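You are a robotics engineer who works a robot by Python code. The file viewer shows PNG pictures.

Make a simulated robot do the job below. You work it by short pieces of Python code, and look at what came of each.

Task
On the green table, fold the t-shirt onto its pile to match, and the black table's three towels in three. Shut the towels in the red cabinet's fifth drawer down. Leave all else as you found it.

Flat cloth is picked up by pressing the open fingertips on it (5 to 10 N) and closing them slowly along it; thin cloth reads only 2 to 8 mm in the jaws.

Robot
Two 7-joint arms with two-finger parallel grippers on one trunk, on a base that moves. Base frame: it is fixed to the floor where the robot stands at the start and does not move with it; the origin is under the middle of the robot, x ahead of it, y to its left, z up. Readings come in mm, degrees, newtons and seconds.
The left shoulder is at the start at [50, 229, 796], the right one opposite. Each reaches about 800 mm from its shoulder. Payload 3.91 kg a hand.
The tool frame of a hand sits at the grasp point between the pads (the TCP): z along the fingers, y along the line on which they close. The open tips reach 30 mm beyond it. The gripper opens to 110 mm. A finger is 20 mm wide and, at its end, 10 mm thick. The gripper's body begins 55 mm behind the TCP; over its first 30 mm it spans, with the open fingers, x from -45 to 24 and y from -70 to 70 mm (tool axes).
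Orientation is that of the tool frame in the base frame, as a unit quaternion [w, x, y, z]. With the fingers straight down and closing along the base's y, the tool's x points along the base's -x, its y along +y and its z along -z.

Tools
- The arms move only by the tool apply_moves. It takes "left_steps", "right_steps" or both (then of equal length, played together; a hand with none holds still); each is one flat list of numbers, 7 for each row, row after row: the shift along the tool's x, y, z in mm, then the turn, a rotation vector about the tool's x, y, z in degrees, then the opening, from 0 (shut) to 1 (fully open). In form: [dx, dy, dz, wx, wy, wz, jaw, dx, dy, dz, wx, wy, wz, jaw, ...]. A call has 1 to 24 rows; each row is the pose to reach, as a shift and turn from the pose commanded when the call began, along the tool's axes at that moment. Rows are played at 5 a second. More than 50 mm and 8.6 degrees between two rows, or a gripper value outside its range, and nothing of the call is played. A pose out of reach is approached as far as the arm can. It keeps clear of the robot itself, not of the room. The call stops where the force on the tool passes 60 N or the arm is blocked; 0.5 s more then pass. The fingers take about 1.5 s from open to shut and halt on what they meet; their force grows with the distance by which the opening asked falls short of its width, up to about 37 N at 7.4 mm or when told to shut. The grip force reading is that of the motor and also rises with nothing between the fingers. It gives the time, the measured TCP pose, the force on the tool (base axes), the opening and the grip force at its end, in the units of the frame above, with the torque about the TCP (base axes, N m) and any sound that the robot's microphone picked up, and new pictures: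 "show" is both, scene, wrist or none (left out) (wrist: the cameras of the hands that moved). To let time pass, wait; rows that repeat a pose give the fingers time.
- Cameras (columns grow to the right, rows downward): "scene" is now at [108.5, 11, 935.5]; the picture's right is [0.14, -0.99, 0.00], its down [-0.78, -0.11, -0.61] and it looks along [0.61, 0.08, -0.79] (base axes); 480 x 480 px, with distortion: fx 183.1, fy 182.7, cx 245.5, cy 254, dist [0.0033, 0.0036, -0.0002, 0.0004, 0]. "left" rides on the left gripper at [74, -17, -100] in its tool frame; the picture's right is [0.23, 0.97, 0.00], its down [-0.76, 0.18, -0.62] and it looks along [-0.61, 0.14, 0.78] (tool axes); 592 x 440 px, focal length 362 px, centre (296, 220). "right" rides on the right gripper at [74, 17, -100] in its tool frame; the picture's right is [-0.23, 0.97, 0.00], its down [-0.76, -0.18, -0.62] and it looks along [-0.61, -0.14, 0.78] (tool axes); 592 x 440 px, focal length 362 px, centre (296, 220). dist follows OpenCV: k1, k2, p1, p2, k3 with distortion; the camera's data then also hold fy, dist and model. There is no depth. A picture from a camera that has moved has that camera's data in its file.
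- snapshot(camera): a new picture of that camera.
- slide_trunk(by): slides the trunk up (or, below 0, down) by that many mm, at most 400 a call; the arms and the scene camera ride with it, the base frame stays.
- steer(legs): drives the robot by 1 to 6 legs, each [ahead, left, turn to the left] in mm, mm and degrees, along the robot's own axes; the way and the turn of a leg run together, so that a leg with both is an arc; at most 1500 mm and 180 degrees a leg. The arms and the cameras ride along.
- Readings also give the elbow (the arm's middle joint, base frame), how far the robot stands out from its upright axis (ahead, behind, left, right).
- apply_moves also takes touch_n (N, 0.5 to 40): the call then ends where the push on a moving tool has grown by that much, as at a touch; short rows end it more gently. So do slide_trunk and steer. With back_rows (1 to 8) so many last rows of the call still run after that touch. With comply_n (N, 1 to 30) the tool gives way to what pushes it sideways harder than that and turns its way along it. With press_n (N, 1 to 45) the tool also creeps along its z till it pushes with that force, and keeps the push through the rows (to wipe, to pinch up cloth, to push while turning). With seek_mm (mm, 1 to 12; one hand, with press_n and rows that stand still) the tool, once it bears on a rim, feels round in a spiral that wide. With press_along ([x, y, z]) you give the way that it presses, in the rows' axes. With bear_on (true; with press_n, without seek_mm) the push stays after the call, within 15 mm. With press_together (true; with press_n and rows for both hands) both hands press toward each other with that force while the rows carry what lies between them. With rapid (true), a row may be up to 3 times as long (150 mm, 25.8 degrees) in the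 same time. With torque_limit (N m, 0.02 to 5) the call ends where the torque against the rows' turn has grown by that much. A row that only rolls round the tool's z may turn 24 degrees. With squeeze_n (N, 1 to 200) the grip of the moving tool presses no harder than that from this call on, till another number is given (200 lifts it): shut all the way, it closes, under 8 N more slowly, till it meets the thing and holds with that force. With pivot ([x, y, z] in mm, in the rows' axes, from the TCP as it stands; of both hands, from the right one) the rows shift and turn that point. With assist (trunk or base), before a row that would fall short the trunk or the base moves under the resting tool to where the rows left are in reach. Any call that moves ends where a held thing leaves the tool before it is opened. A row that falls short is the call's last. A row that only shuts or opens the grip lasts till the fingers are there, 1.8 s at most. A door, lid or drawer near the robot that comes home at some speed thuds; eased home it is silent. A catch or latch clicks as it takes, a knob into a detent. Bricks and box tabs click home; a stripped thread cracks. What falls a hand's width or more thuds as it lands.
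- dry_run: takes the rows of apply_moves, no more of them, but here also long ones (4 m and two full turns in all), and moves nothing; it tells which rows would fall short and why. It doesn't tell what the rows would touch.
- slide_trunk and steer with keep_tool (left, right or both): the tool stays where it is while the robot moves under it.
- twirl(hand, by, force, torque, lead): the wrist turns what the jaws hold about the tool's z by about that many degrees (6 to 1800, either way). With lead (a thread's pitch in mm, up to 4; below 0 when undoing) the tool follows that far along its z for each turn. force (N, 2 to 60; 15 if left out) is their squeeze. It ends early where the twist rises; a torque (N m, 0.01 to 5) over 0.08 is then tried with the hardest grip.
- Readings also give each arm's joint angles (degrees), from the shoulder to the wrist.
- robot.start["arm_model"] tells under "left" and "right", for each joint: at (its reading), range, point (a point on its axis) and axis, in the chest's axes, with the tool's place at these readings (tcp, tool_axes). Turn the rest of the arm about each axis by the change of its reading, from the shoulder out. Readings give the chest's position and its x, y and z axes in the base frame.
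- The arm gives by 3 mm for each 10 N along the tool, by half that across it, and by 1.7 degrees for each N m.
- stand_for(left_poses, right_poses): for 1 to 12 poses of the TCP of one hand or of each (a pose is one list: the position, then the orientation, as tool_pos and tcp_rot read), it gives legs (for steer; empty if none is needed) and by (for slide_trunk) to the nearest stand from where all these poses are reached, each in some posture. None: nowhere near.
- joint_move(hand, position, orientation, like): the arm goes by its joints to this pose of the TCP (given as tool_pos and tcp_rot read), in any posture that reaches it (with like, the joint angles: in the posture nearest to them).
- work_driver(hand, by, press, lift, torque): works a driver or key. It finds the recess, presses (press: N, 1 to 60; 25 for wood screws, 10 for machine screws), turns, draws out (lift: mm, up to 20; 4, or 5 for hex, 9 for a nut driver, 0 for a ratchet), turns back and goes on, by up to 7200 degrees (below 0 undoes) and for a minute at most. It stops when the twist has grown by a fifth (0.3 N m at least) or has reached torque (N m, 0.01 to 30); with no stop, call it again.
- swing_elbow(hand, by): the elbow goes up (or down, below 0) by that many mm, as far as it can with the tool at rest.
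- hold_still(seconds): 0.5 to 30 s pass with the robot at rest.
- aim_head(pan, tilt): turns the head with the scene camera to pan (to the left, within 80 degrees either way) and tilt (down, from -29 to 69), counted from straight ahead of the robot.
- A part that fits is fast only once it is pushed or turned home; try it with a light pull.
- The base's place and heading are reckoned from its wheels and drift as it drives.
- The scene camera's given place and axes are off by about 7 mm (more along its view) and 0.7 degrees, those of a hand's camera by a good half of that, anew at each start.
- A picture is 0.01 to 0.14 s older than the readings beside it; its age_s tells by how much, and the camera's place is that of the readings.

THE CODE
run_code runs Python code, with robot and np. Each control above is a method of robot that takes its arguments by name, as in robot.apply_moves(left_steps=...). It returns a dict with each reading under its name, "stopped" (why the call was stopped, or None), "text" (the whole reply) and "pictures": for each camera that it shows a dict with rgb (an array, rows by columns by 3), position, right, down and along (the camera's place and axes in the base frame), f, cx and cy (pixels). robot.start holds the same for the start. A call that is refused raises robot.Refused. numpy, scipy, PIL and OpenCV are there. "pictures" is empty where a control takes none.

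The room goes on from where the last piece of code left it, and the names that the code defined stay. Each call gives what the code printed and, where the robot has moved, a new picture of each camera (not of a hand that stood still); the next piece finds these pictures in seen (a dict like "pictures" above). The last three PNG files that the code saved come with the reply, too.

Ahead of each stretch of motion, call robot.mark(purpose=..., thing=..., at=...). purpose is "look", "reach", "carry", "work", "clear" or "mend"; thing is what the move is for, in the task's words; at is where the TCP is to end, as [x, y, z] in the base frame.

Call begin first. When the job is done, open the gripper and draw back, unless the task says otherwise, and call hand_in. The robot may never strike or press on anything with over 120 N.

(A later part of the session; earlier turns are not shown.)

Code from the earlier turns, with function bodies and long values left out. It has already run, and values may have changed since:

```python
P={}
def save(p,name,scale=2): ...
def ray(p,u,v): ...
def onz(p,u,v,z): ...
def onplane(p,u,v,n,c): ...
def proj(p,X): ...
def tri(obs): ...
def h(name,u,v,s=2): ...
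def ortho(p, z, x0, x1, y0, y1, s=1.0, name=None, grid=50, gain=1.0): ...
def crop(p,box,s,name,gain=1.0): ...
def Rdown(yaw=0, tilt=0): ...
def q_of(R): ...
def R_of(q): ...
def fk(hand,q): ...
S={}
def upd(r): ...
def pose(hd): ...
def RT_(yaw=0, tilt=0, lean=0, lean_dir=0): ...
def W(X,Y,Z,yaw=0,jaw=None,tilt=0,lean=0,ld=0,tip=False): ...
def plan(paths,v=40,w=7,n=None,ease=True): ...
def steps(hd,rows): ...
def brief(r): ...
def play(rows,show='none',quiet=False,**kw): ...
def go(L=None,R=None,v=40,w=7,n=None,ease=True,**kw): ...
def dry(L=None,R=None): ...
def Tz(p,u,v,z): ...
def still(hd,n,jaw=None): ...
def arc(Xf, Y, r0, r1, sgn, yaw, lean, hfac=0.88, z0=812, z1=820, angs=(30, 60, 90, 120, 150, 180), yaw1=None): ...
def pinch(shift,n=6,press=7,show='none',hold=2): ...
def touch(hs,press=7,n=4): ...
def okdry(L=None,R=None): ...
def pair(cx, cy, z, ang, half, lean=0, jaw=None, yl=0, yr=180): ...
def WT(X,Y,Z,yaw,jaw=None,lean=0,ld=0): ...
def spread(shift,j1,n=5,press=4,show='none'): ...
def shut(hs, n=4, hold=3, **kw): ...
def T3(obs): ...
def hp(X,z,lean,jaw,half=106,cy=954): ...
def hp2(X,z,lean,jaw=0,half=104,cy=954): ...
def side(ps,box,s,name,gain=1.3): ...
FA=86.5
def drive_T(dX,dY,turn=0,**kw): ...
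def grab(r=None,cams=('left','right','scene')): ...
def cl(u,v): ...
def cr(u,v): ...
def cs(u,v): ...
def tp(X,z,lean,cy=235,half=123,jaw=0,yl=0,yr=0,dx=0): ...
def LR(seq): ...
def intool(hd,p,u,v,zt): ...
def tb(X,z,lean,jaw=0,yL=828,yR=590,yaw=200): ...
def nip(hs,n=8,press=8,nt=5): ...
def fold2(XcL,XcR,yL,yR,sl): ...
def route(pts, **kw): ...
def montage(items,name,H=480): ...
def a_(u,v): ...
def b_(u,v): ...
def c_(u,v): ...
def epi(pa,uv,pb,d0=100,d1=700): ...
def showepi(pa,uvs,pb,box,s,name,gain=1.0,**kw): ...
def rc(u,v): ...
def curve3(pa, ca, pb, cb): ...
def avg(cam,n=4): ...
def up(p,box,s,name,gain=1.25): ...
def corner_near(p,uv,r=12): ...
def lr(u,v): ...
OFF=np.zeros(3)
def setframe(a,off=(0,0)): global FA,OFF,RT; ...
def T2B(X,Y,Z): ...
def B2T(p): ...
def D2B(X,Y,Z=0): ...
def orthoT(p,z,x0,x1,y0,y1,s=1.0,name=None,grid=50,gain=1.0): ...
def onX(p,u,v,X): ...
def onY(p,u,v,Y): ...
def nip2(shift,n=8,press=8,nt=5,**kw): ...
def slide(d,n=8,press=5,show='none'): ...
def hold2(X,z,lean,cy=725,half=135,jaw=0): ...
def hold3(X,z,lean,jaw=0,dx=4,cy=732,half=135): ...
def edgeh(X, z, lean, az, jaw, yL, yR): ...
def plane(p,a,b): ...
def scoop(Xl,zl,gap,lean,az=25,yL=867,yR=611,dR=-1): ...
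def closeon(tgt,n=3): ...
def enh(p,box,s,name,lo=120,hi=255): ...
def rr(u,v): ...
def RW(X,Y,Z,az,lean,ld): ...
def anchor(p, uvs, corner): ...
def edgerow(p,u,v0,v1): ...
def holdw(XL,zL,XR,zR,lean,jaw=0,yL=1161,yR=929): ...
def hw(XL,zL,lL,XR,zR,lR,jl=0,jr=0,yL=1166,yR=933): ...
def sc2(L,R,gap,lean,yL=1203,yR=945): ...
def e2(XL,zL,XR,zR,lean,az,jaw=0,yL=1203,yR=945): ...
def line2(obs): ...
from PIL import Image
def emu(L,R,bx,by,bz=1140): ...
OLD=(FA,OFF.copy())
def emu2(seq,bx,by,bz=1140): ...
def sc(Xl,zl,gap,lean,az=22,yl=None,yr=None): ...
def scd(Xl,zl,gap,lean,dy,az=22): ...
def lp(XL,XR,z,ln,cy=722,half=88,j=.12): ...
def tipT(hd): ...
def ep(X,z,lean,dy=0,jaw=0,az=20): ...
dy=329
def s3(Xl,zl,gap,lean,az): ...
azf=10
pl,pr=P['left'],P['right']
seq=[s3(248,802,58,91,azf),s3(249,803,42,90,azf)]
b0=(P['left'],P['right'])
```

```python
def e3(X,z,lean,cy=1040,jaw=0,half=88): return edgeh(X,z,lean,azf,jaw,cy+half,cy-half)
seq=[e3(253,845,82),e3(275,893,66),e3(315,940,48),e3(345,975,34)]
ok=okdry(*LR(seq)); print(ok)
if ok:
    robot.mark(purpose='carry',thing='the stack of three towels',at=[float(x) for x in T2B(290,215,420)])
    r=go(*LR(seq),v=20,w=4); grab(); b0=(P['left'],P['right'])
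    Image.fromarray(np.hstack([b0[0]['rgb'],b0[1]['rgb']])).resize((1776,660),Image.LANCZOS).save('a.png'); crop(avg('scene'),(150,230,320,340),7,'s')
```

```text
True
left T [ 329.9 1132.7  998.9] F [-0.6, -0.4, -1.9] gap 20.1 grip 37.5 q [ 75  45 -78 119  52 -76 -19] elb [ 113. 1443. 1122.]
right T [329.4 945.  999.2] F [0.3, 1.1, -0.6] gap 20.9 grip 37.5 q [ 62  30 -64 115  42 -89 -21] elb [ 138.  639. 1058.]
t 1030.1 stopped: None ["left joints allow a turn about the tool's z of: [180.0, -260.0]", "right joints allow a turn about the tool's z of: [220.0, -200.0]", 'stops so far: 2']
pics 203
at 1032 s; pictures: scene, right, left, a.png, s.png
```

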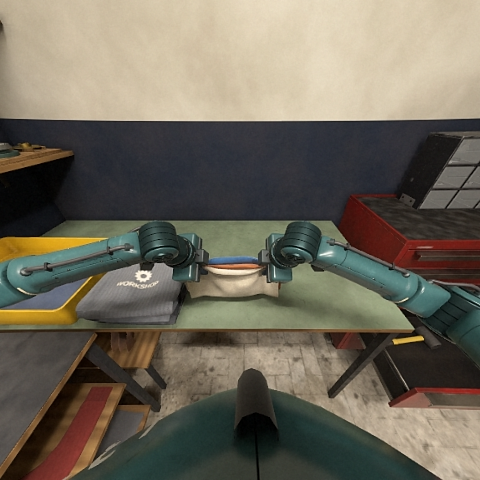

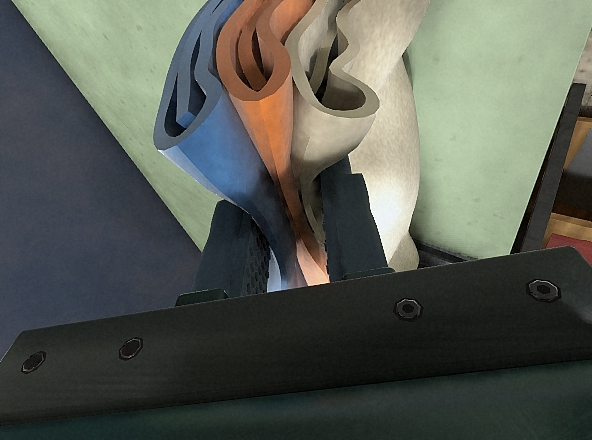

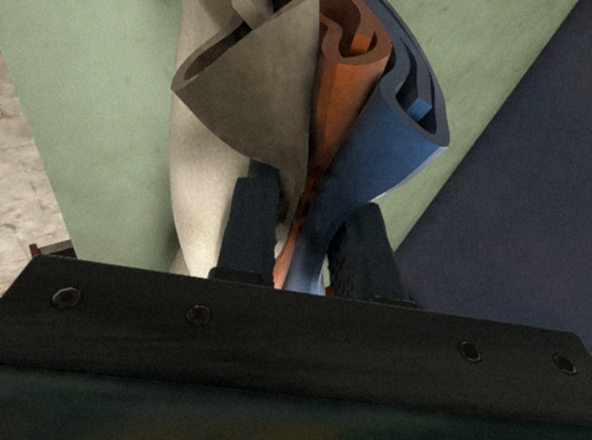

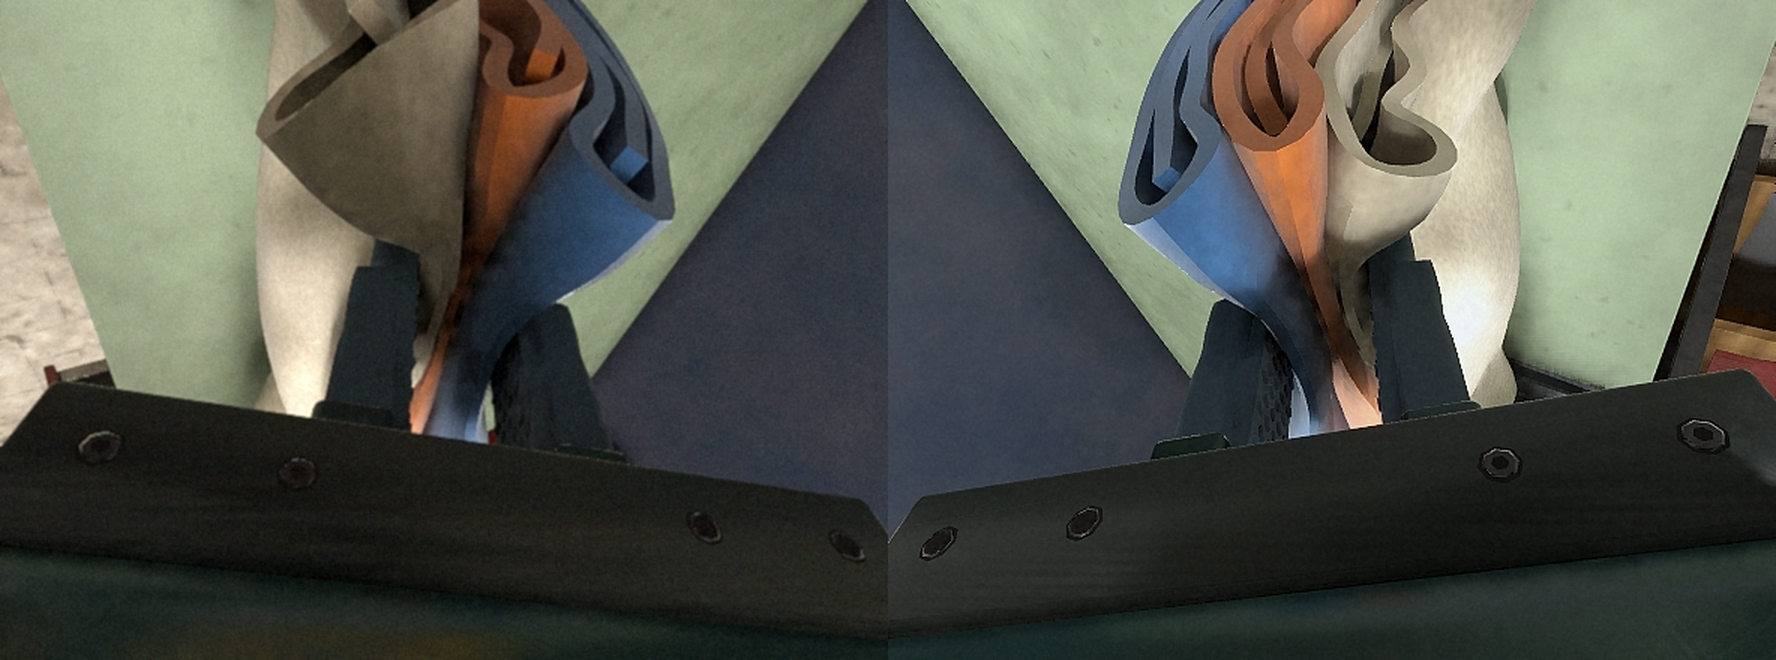

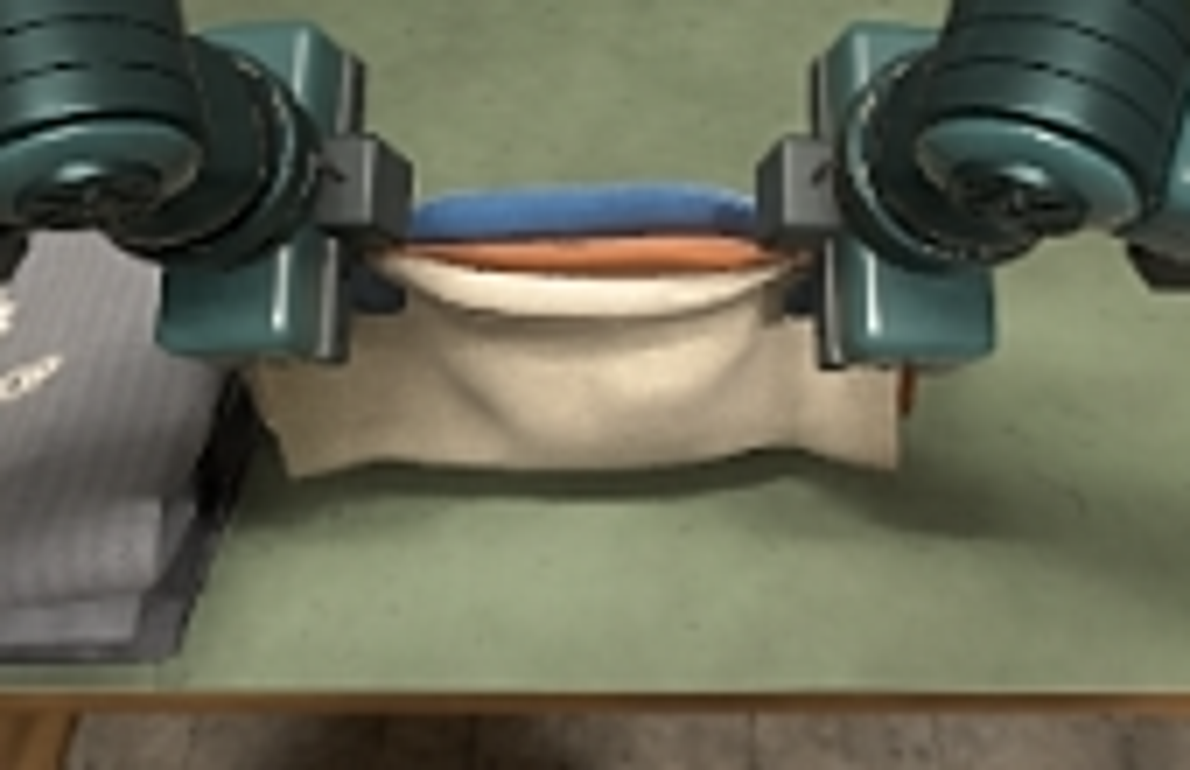

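```python
ps=P['scene200']
crop(ps,(370,300,480,420),8,'a',1.5)
pl,pr,ps2=P['left'],P['right'],P['scene']
print('stack bottom',line2([(pl,171,140),(ps2,235,297+3)]),line2([(pr,418,150),(ps2,235,297+3)]))
cur=(FA,OFF.copy()); setframe(*OLD); pts=[T2B(168,103,555),T2B(242.6,470.2,810),T2B(392,63,381)]; setframe(*cur); print([B2T(p).round() for p in pts])
```

```text
stack bottom [335. 856.] [336. 853.]
[array([179., 100., 555.]), array([247., 468., 810.]), array([403.,  64., 381.])]
at 1032 s; pictures: a.png
```

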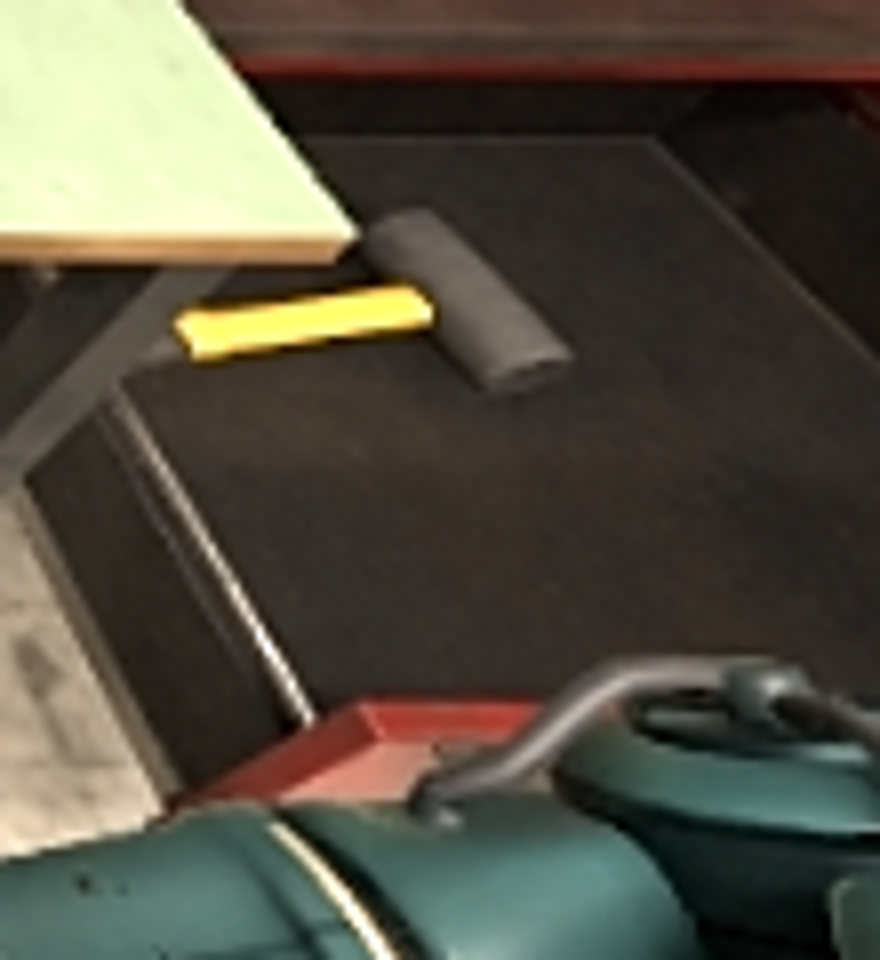

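```python
r=route([(-285,760,0),(-280,130,0)])
grab(r); save(avg('scene'),'s'); save(P['left'],'l',1.5); save(P['right'],'r',1.5)
```

```text
left T [210.9 246.1 998.1] F [-0.5, -0.9, -2.1] gap 20.1 grip 36.9 q [ 75  45 -78 119  52 -76 -19] elb [  -2.  558. 1122.]
right T [208.1  58.1 999.1] F [0.4, 1.1, -0.4] gap 20.9 grip 37.1 q [ 62  30 -64 115  42 -89 -21] elb [  15. -246. 1058.]
t 1058.2 stopped: None ['stops so far: 2']
base [-278.8  120.2 1178.9] heading -0.417929353783169 [530.0, 300.0, 500.0, 440.0]
pics 204
at 1060 s; pictures: scene, right, left, s.png, l.png, r.png
```

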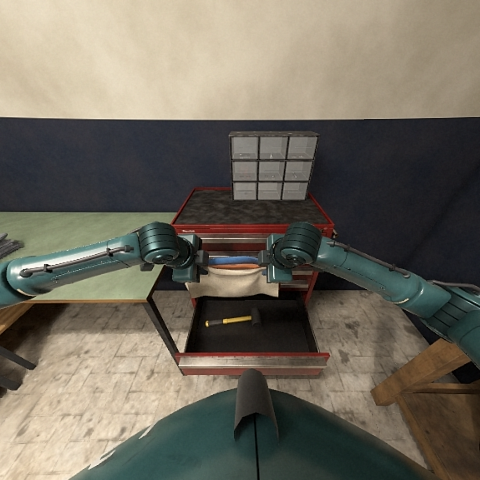

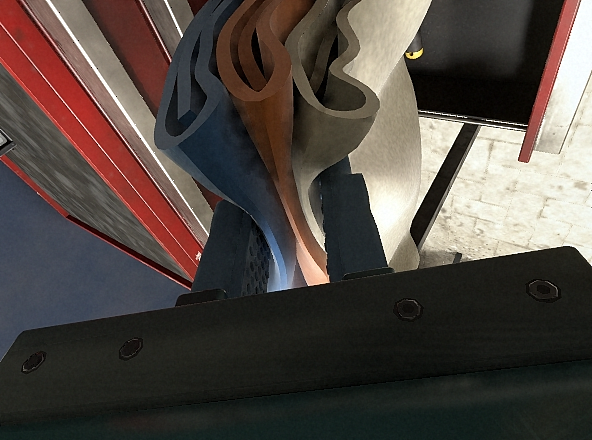

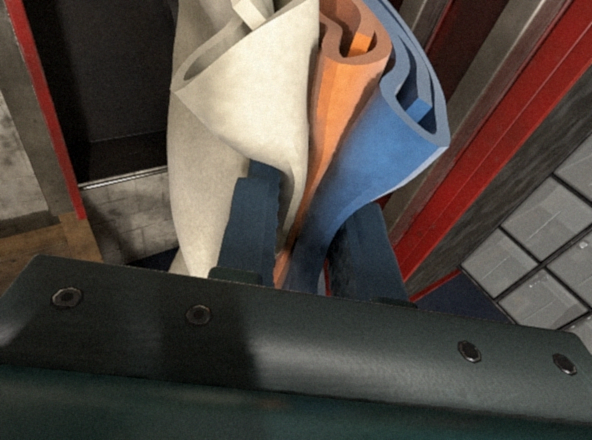

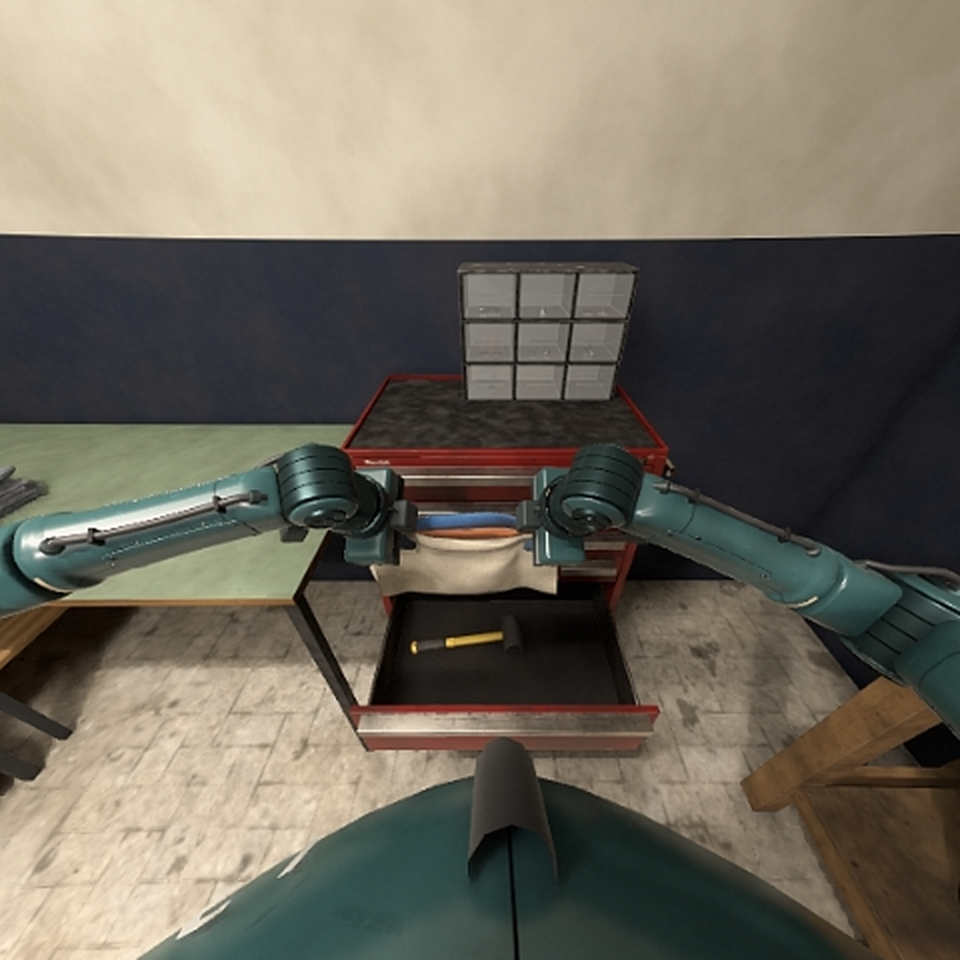

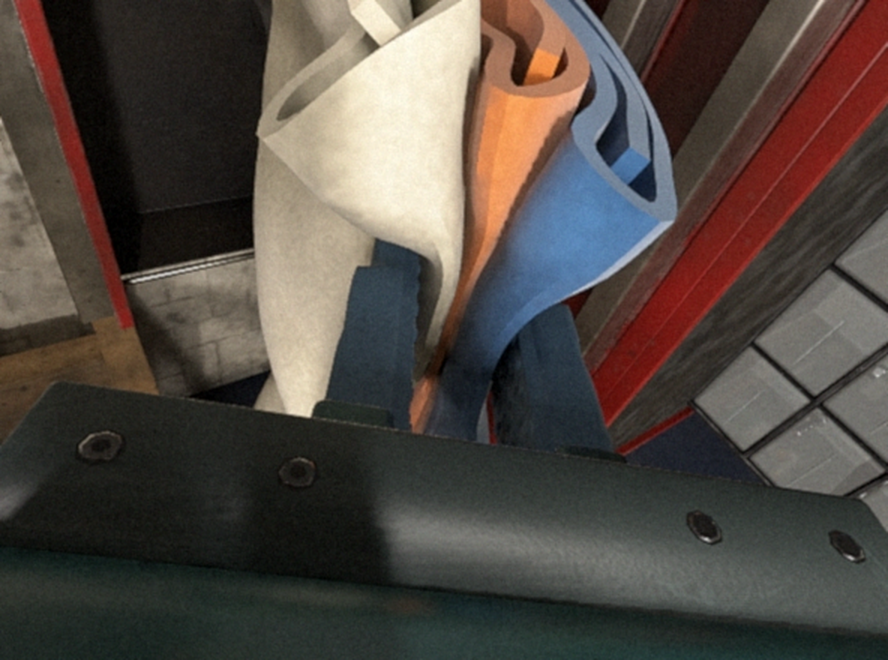

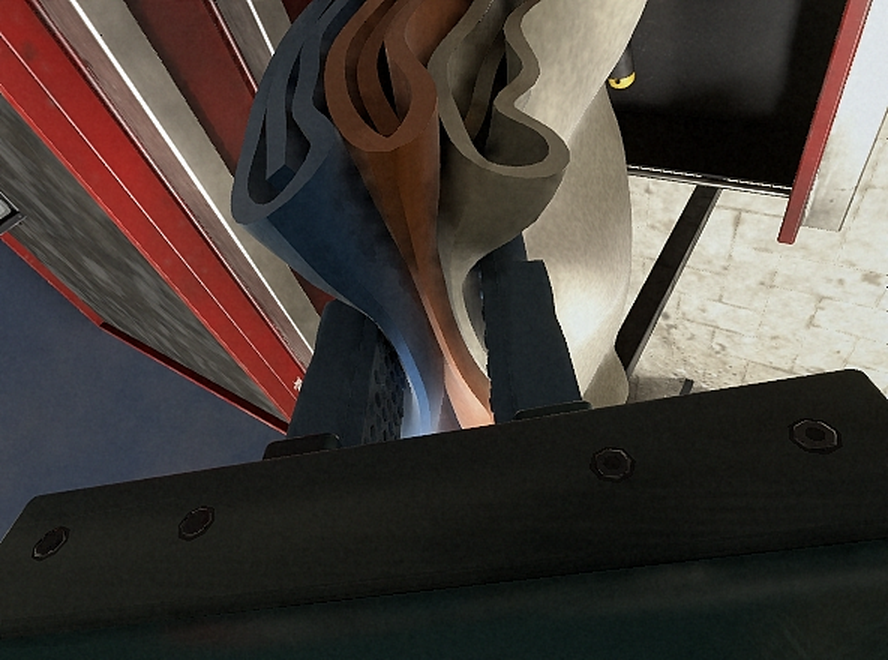

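```python
pl,pr,ps=P['left'],P['right'],P['scene']
print('front inner L',Tz(pl,22,0,558),Tz(pl,88,216,558),'R',Tz(pr,563,0,558),Tz(pr,519,161,558))
print('side tops',Tz(pl,125,176,545),Tz(pr,470,118,545),'floor edge',Tz(pl,130,137,358))
print('mallet end',T3([(pr,415,53),(ps,414/2,648/2+3)]),Tz(pr,415,53,372))
print('head near',Tz(ps,514/2,649/2+3,384),'scene front',Tz(ps,352/2,707/2+3,558),Tz(ps,657/2,706/2+3,558))
p2=P['dr_r2']; setframe(*OLD); print('old: mallet end',Tz(p2,627/2,290/2,372),'front',Tz(p2,793/2,100/2,558),Tz(p2,801/2,330/2,558)); 
p3=P['dr_s2']; print('old scene head',Tz(p3,512/2,613/2+3,384),'front',Tz(p3,357/2,663/2+3,558),Tz(p3,652/2,662/2+3,558)); setframe(*cur)
print(tipT('left'),tipT('right'))
```

```text
front inner L [162.9 140.  558. ] [ 160.3 -213.4  558. ] R [171.5 169.8 558. ] [170.2 397.7 558. ]
side tops [ 234.5 -150.3  545. ] [251.1 341.6 545. ] floor edge [ 290.2 -216.   358. ]
mallet end (array([407., 339., 365.]), [0.3, 0.3]) [404.2 334.5 372. ]
head near [390.8  54.7 384. ] scene front [168.7 401.1 558. ] [ 165.1 -213.5  558. ]
old: mallet end [408.3 346.7 372. ] front [169.4  98.  558. ] [173.5 290.1 558. ]
old scene head [410.   64.8 384. ] front [170.4 411.5 558. ] [ 163.9 -209.2  558. ]
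[227.6 240.8 973.7] [224.9  63.3 974.8]
at 1060 s; pictures: none, as the robot has not moved
```

```python
import cv2
print([n for n in('proj','project','ray') if n in globals()])
def projp(p,X):
    d=np.array(X)-np.array(p['position']); x,y,z=d@p['right'],d@p['down'],d@p['along']; a,b=x/z,y/z; r2=a*a+b*b
    k=1+0.0033*r2+0.0036*r2*r2 if p['rgb'].shape[1]==480 else 1
    return p['cx']+p['f']*a*k,p['cy']+p['f']*b*k
ps=P['scene']; s=9; box=(135,210,335,300)
im=np.array(Image.fromarray(np.clip(ps['rgb']*1.4,0,255).astype(np.uint8)).crop(box).resize(((box[2]-box[0])*s,(box[3]-box[1])*s),Image.BICUBIC))
for hd in('left','right'):
    p,R=pose(hd)
    for z,col in((-55,(255,255,0)),(-85,(255,0,255)),(-110,(0,255,255))):
        pts=[projp(ps,p+R@np.array([x,y,z])) for x,y in((-24,-70),(24,-70),(24,70),(-24,70))]
        cv2.polylines(im,[np.array([((u-box[0]+.5)*s,(v-3-box[1]+.5)*s) for u,v in pts]).astype(np.int32)],True,col,1)
    u,v=projp(ps,p+R@np.array([0,0,-190])); cv2.circle(im,(int((u-box[0])*s),int((v-3-box[1])*s)),6,(255,0,0),-1)
Image.fromarray(im).save('a.png')
```

```text
['proj', 'ray']
at 1060 s; pictures: a.png
```

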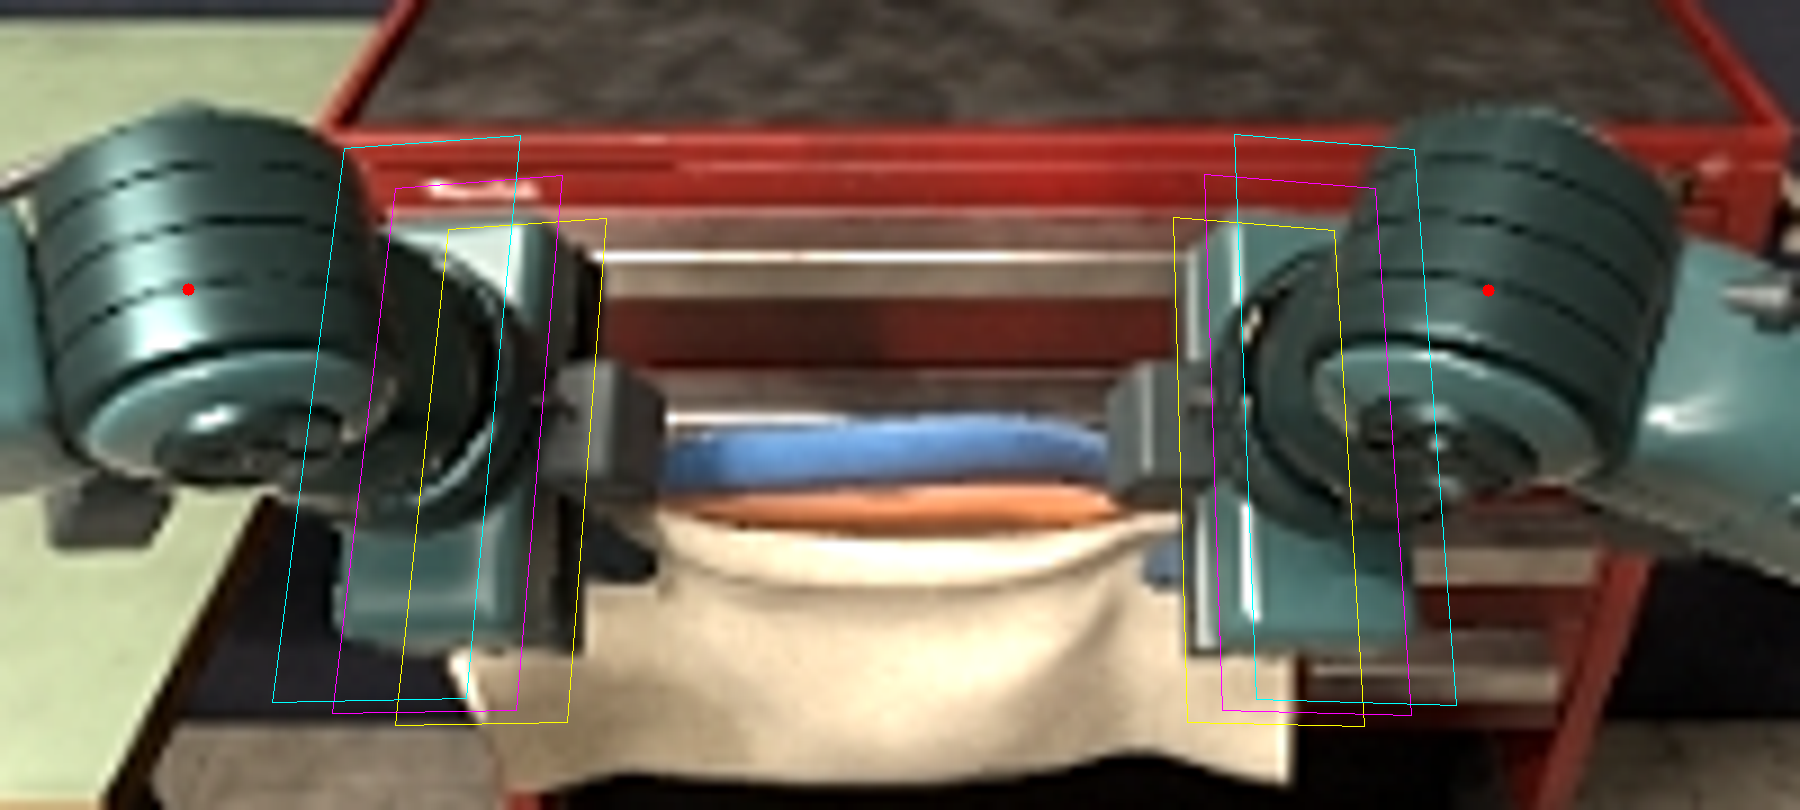

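```python
a,b=tipT('left'),tipT('right'); half3=np.linalg.norm((a-b)[:2])/2; print(half3)
def d3(X,z,lean,jaw=0,cy=95): return e3(X,z,lean,cy,jaw,half3)
test=[d3(290,700,28,cy=120),d3(335,620,22),d3(338,520,20),d3(338,476,20),d3(290,445,17),d3(259,410,13)]
ok=emu2(test,-278.8,120.2,930); print(ok)
if ok:
    r=upd(robot.slide_trunk(by=-250)); brief(r); print(S['stands out'],S['chest position'])
    if not r['stopped'] and okdry(*LR(test)):
        r=go(*LR(test[:2]+[d3(338,545,20)]),v=28,w=4); grab(); save(avg('scene'),'s'); save(P['left'],'l',1.5); save(P['right'],'r',1.5)
```

```text
88.75707062780893
True
left T [211.2 246.2 749. ] F [-0.5, 0.1, -2.0] gap 20.1 grip 37.2 q [ 74  45 -78 119  51 -76 -19] elb [ -3. 559. 871.]
right T [208.5  59.3 749.1] F [0.3, 0.4, -0.4] gap 20.9 grip 37.1 q [ 62  30 -64 115  41 -89 -21] elb [  15. -246.  808.]
t 1065.6 stopped: None ['stops so far: 2']
[530.0, 300.0, 500.0, 440.0] [-317.9, 177.1, 929.2]
left T [325.9 189.  570.5] F [-0.3, -0.7, -1.7] gap 20.1 grip 36.7 q [ 65  17 -82  64  60 -59 -42] elb [ 47. 425. 806.]
right T [325.5   0.3 570.8] F [0.2, 0.9, -0.2] gap 20.9 grip 36.6 q [ 56  22 -64  66  53 -65 -53] elb [  14. -204.  772.]
t 1068.4 stopped: None ["left joints allow a turn about the tool's z of: [130.0, -260.0]", "right joints allow a turn about the tool's z of: [270.0, -120.0]", 'stops so far: 2']
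pics 205
at 1070 s; pictures: scene, right, left, s.png, l.png, r.png
```

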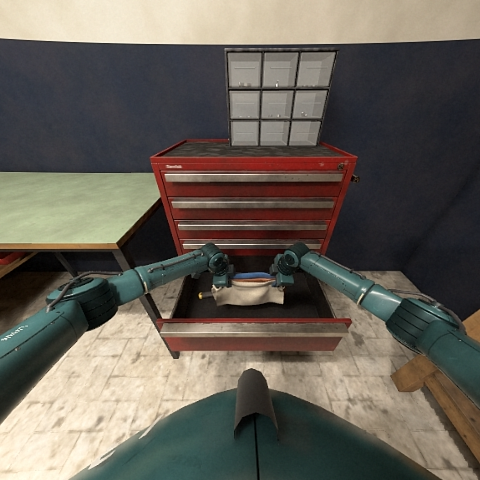

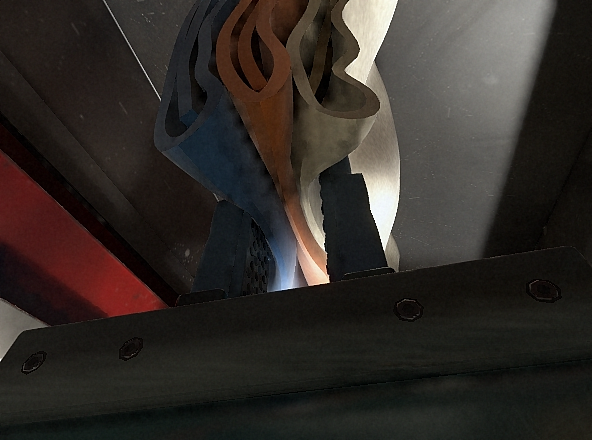

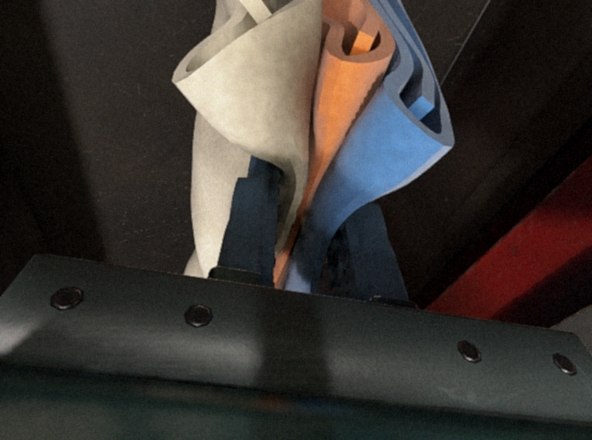

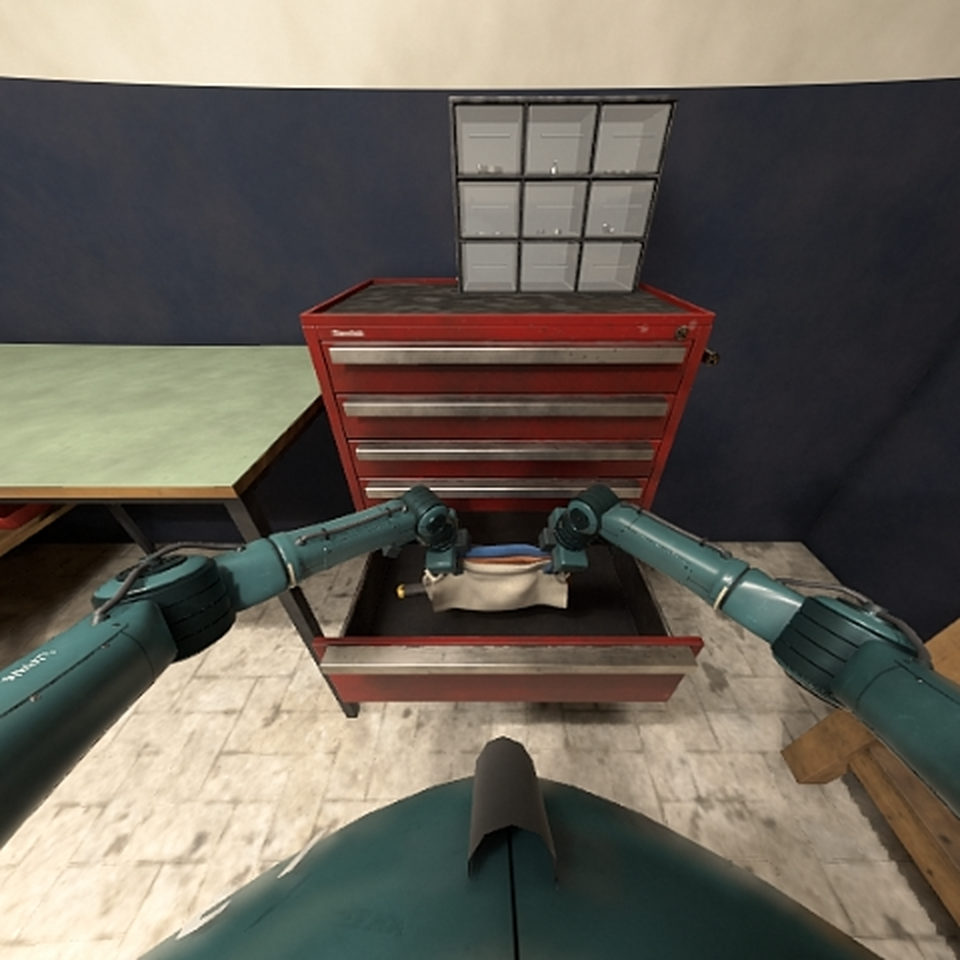

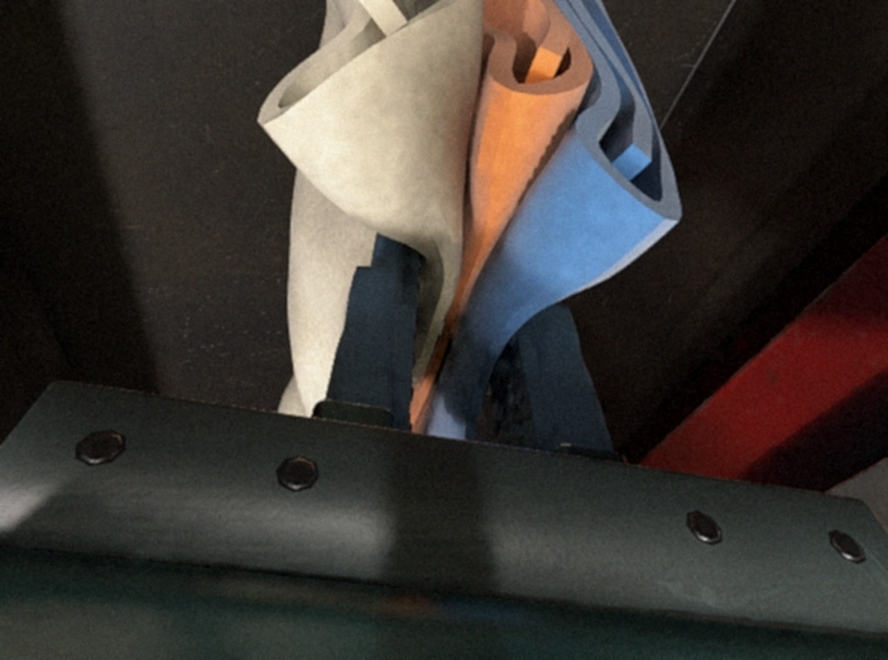

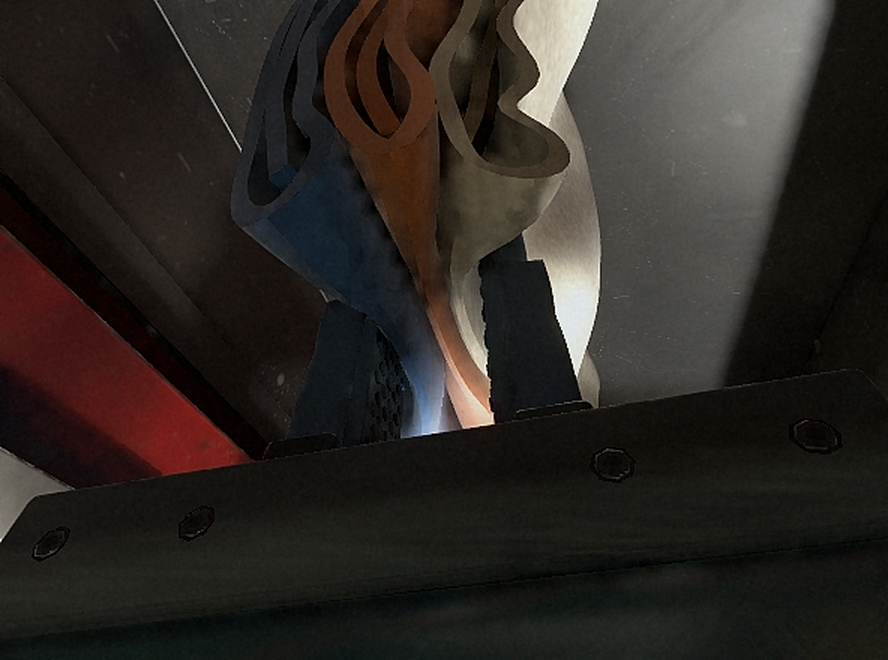

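```python
pl,pr,ps=avg('left',6),avg('right',6),P['scene']
g=lambda p:(255*(np.clip(p['rgb']/255.*3,0,1))**0.8).astype(np.uint8)
Image.fromarray(np.hstack([g(pl),g(pr)])).resize((1776,660),Image.LANCZOS).save('a.png')
crop(ps,(180,250,320,330),9,'b',1.6)
print('white bottom',line2([(pl,191,190),(ps,250,305.5+3)]),line2([(pr,400,165),(ps,250,305.5+3)]))
print('back edge',Tz(pl,490,0,355),Tz(pl,443,83,355),Tz(pr,104,0,355),Tz(pr,160,100,355))
print('front top',Tz(ps,200,318.5+3,558),Tz(ps,320,318.5+3,558))
```

```text
white bottom [309. 427.] [310. 426.]
back edge [582.  202.8 355. ] [582.1 120.  355. ] [578.2 -14.3 355. ] [579.1  88.8 355. ]
front top [169.1 266.7 558. ] [ 165.7 -116.9  558. ]
at 1074 s; pictures: a.png, b.png
```

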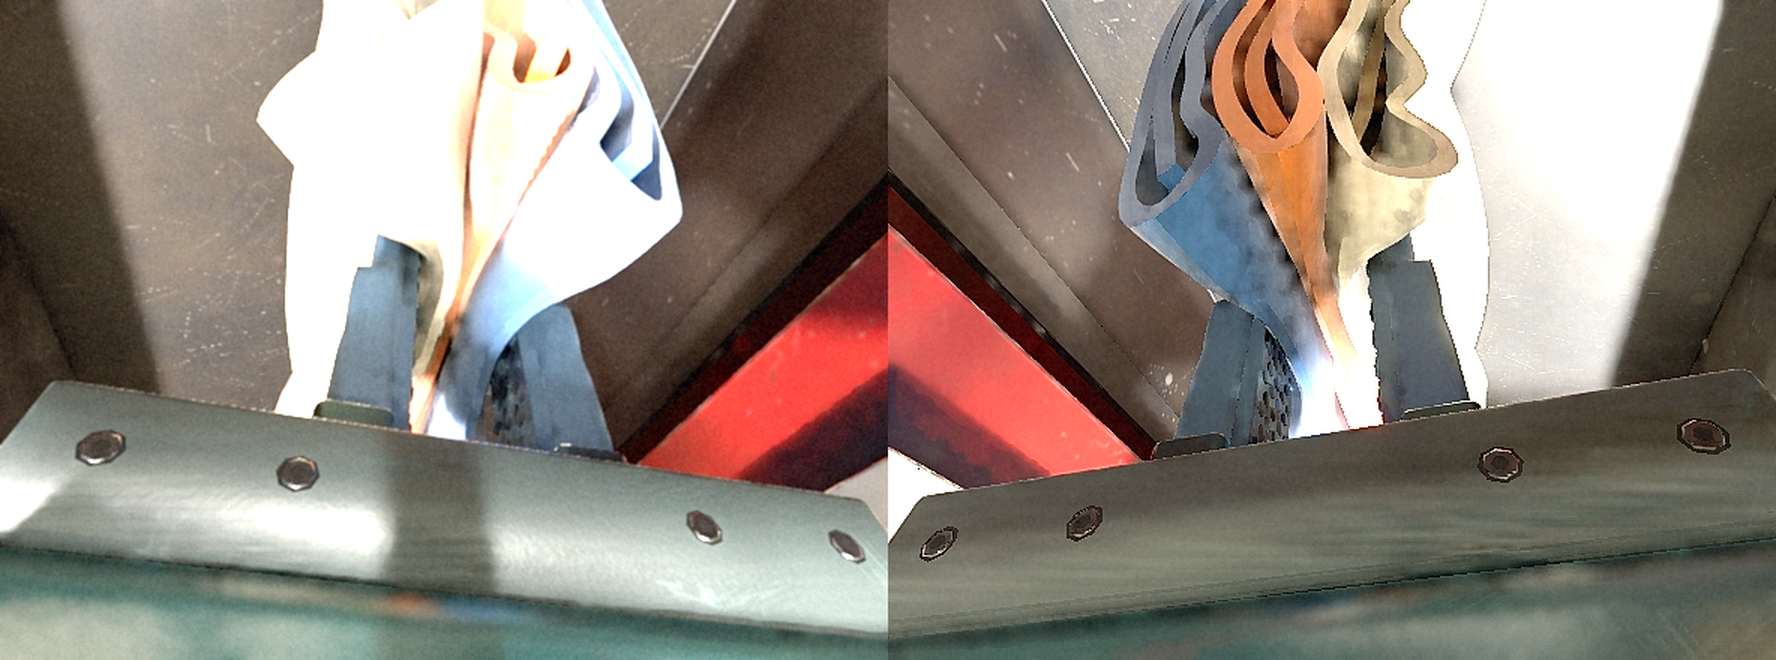

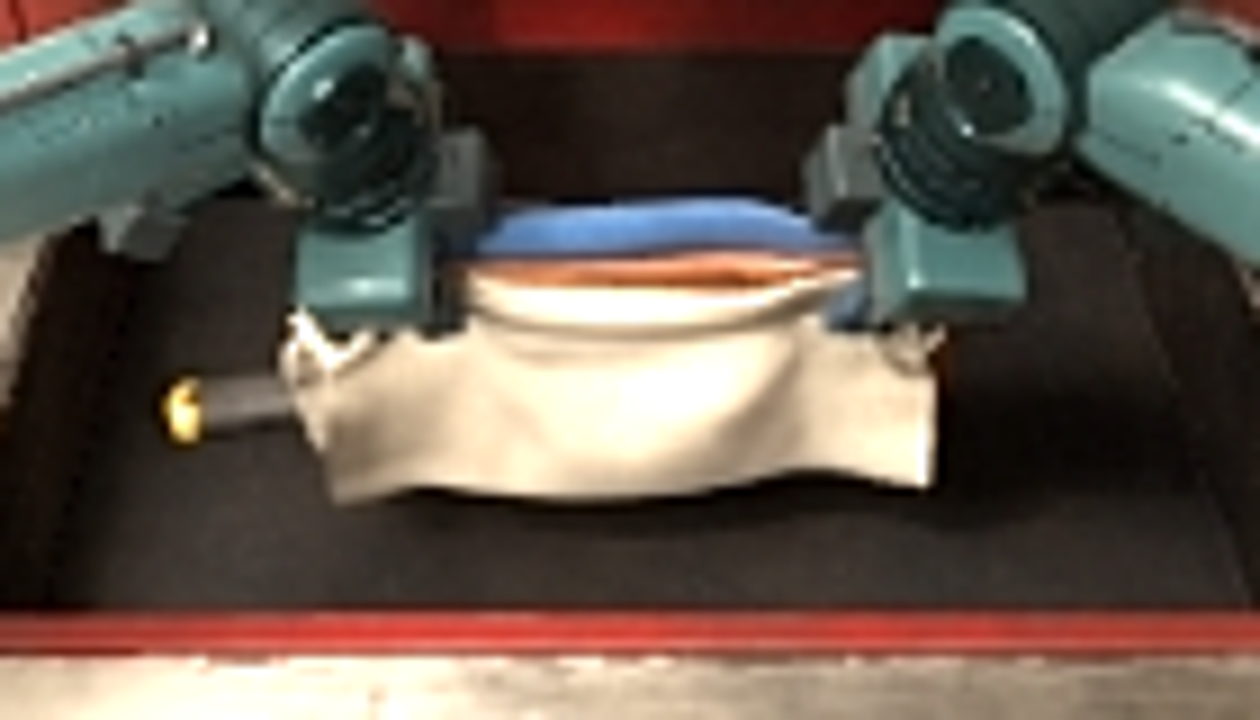

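```python
for z in(348,355,362): print(z,Tz(pr,591,128,z),Tz(pr,543,228,z),Tz(pl,1,141,z),Tz(pl,47,237,z))
for hd in('left','right'): print(hd,tipT(hd),B2T(S[hd+'_elbow']))
```

```text
348 [169.3 132.7 348. ] [171.4 264.  348. ] [165.1  43.1 348. ] [165.4 -90.2 348. ]
355 [171.9 127.5 355. ] [173.9 255.6 355. ] [167.8  48.6 355. ] [168.1 -81.5 355. ]
362 [174.5 122.2 362. ] [176.5 247.2 362. ] [170.5  54.2 362. ] [170.8 -72.9 362. ]
left [336.1 183.6 542.8] [ 46.7 425.1 806. ]
right [335.6   5.7 543.1] [  14.5 -203.6  772. ]
at 1074 s; pictures: none, as the robot has not moved
```

```python
seq=[d3(334,520,20),d3(337,495,21),d3(346,474,21),d3(340,466,20),d3(320,463,17),d3(298,454,15)]
fin=[d3(278,436,14),d3(263,408,13)]
if okdry(*LR(seq+fin)):
    r=go(*LR(seq),v=12,w=3); grab()
    pl,pr,ps=P['left'],P['right'],avg('scene',3)
    g=lambda p,k=1.6:(255*(np.clip(p['rgb']/255.*k,0,1))**0.8).astype(np.uint8)
    Image.fromarray(np.hstack([g(pl),g(pr)])).resize((1776,660),Image.LANCZOS).save('a.png')
    crop(ps,(180,250,320,340),9,'b',1.5)
```

```text
left T [288.2 188.8 483.4] F [-0.2, -0.7, -0.7] gap 20.1 grip 37.5 q [ 58  15 -84  57  60 -54 -43] elb [ 31. 410. 769.]
right T [289.7   0.5 484.2] F [0.3, 0.8, 0.2] gap 20.9 grip 37.0 q [ 49  19 -66  60  52 -60 -55] elb [  -4. -190.  739.]
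t 1079.8 stopped: None ["left joints allow a turn about the tool's z of: [130.0, -260.0]", "right joints allow a turn about the tool's z of: [270.0, -120.0]", 'stops so far: 2']
pics 206
at 1081 s; pictures: scene, right, left, a.png, b.png
```

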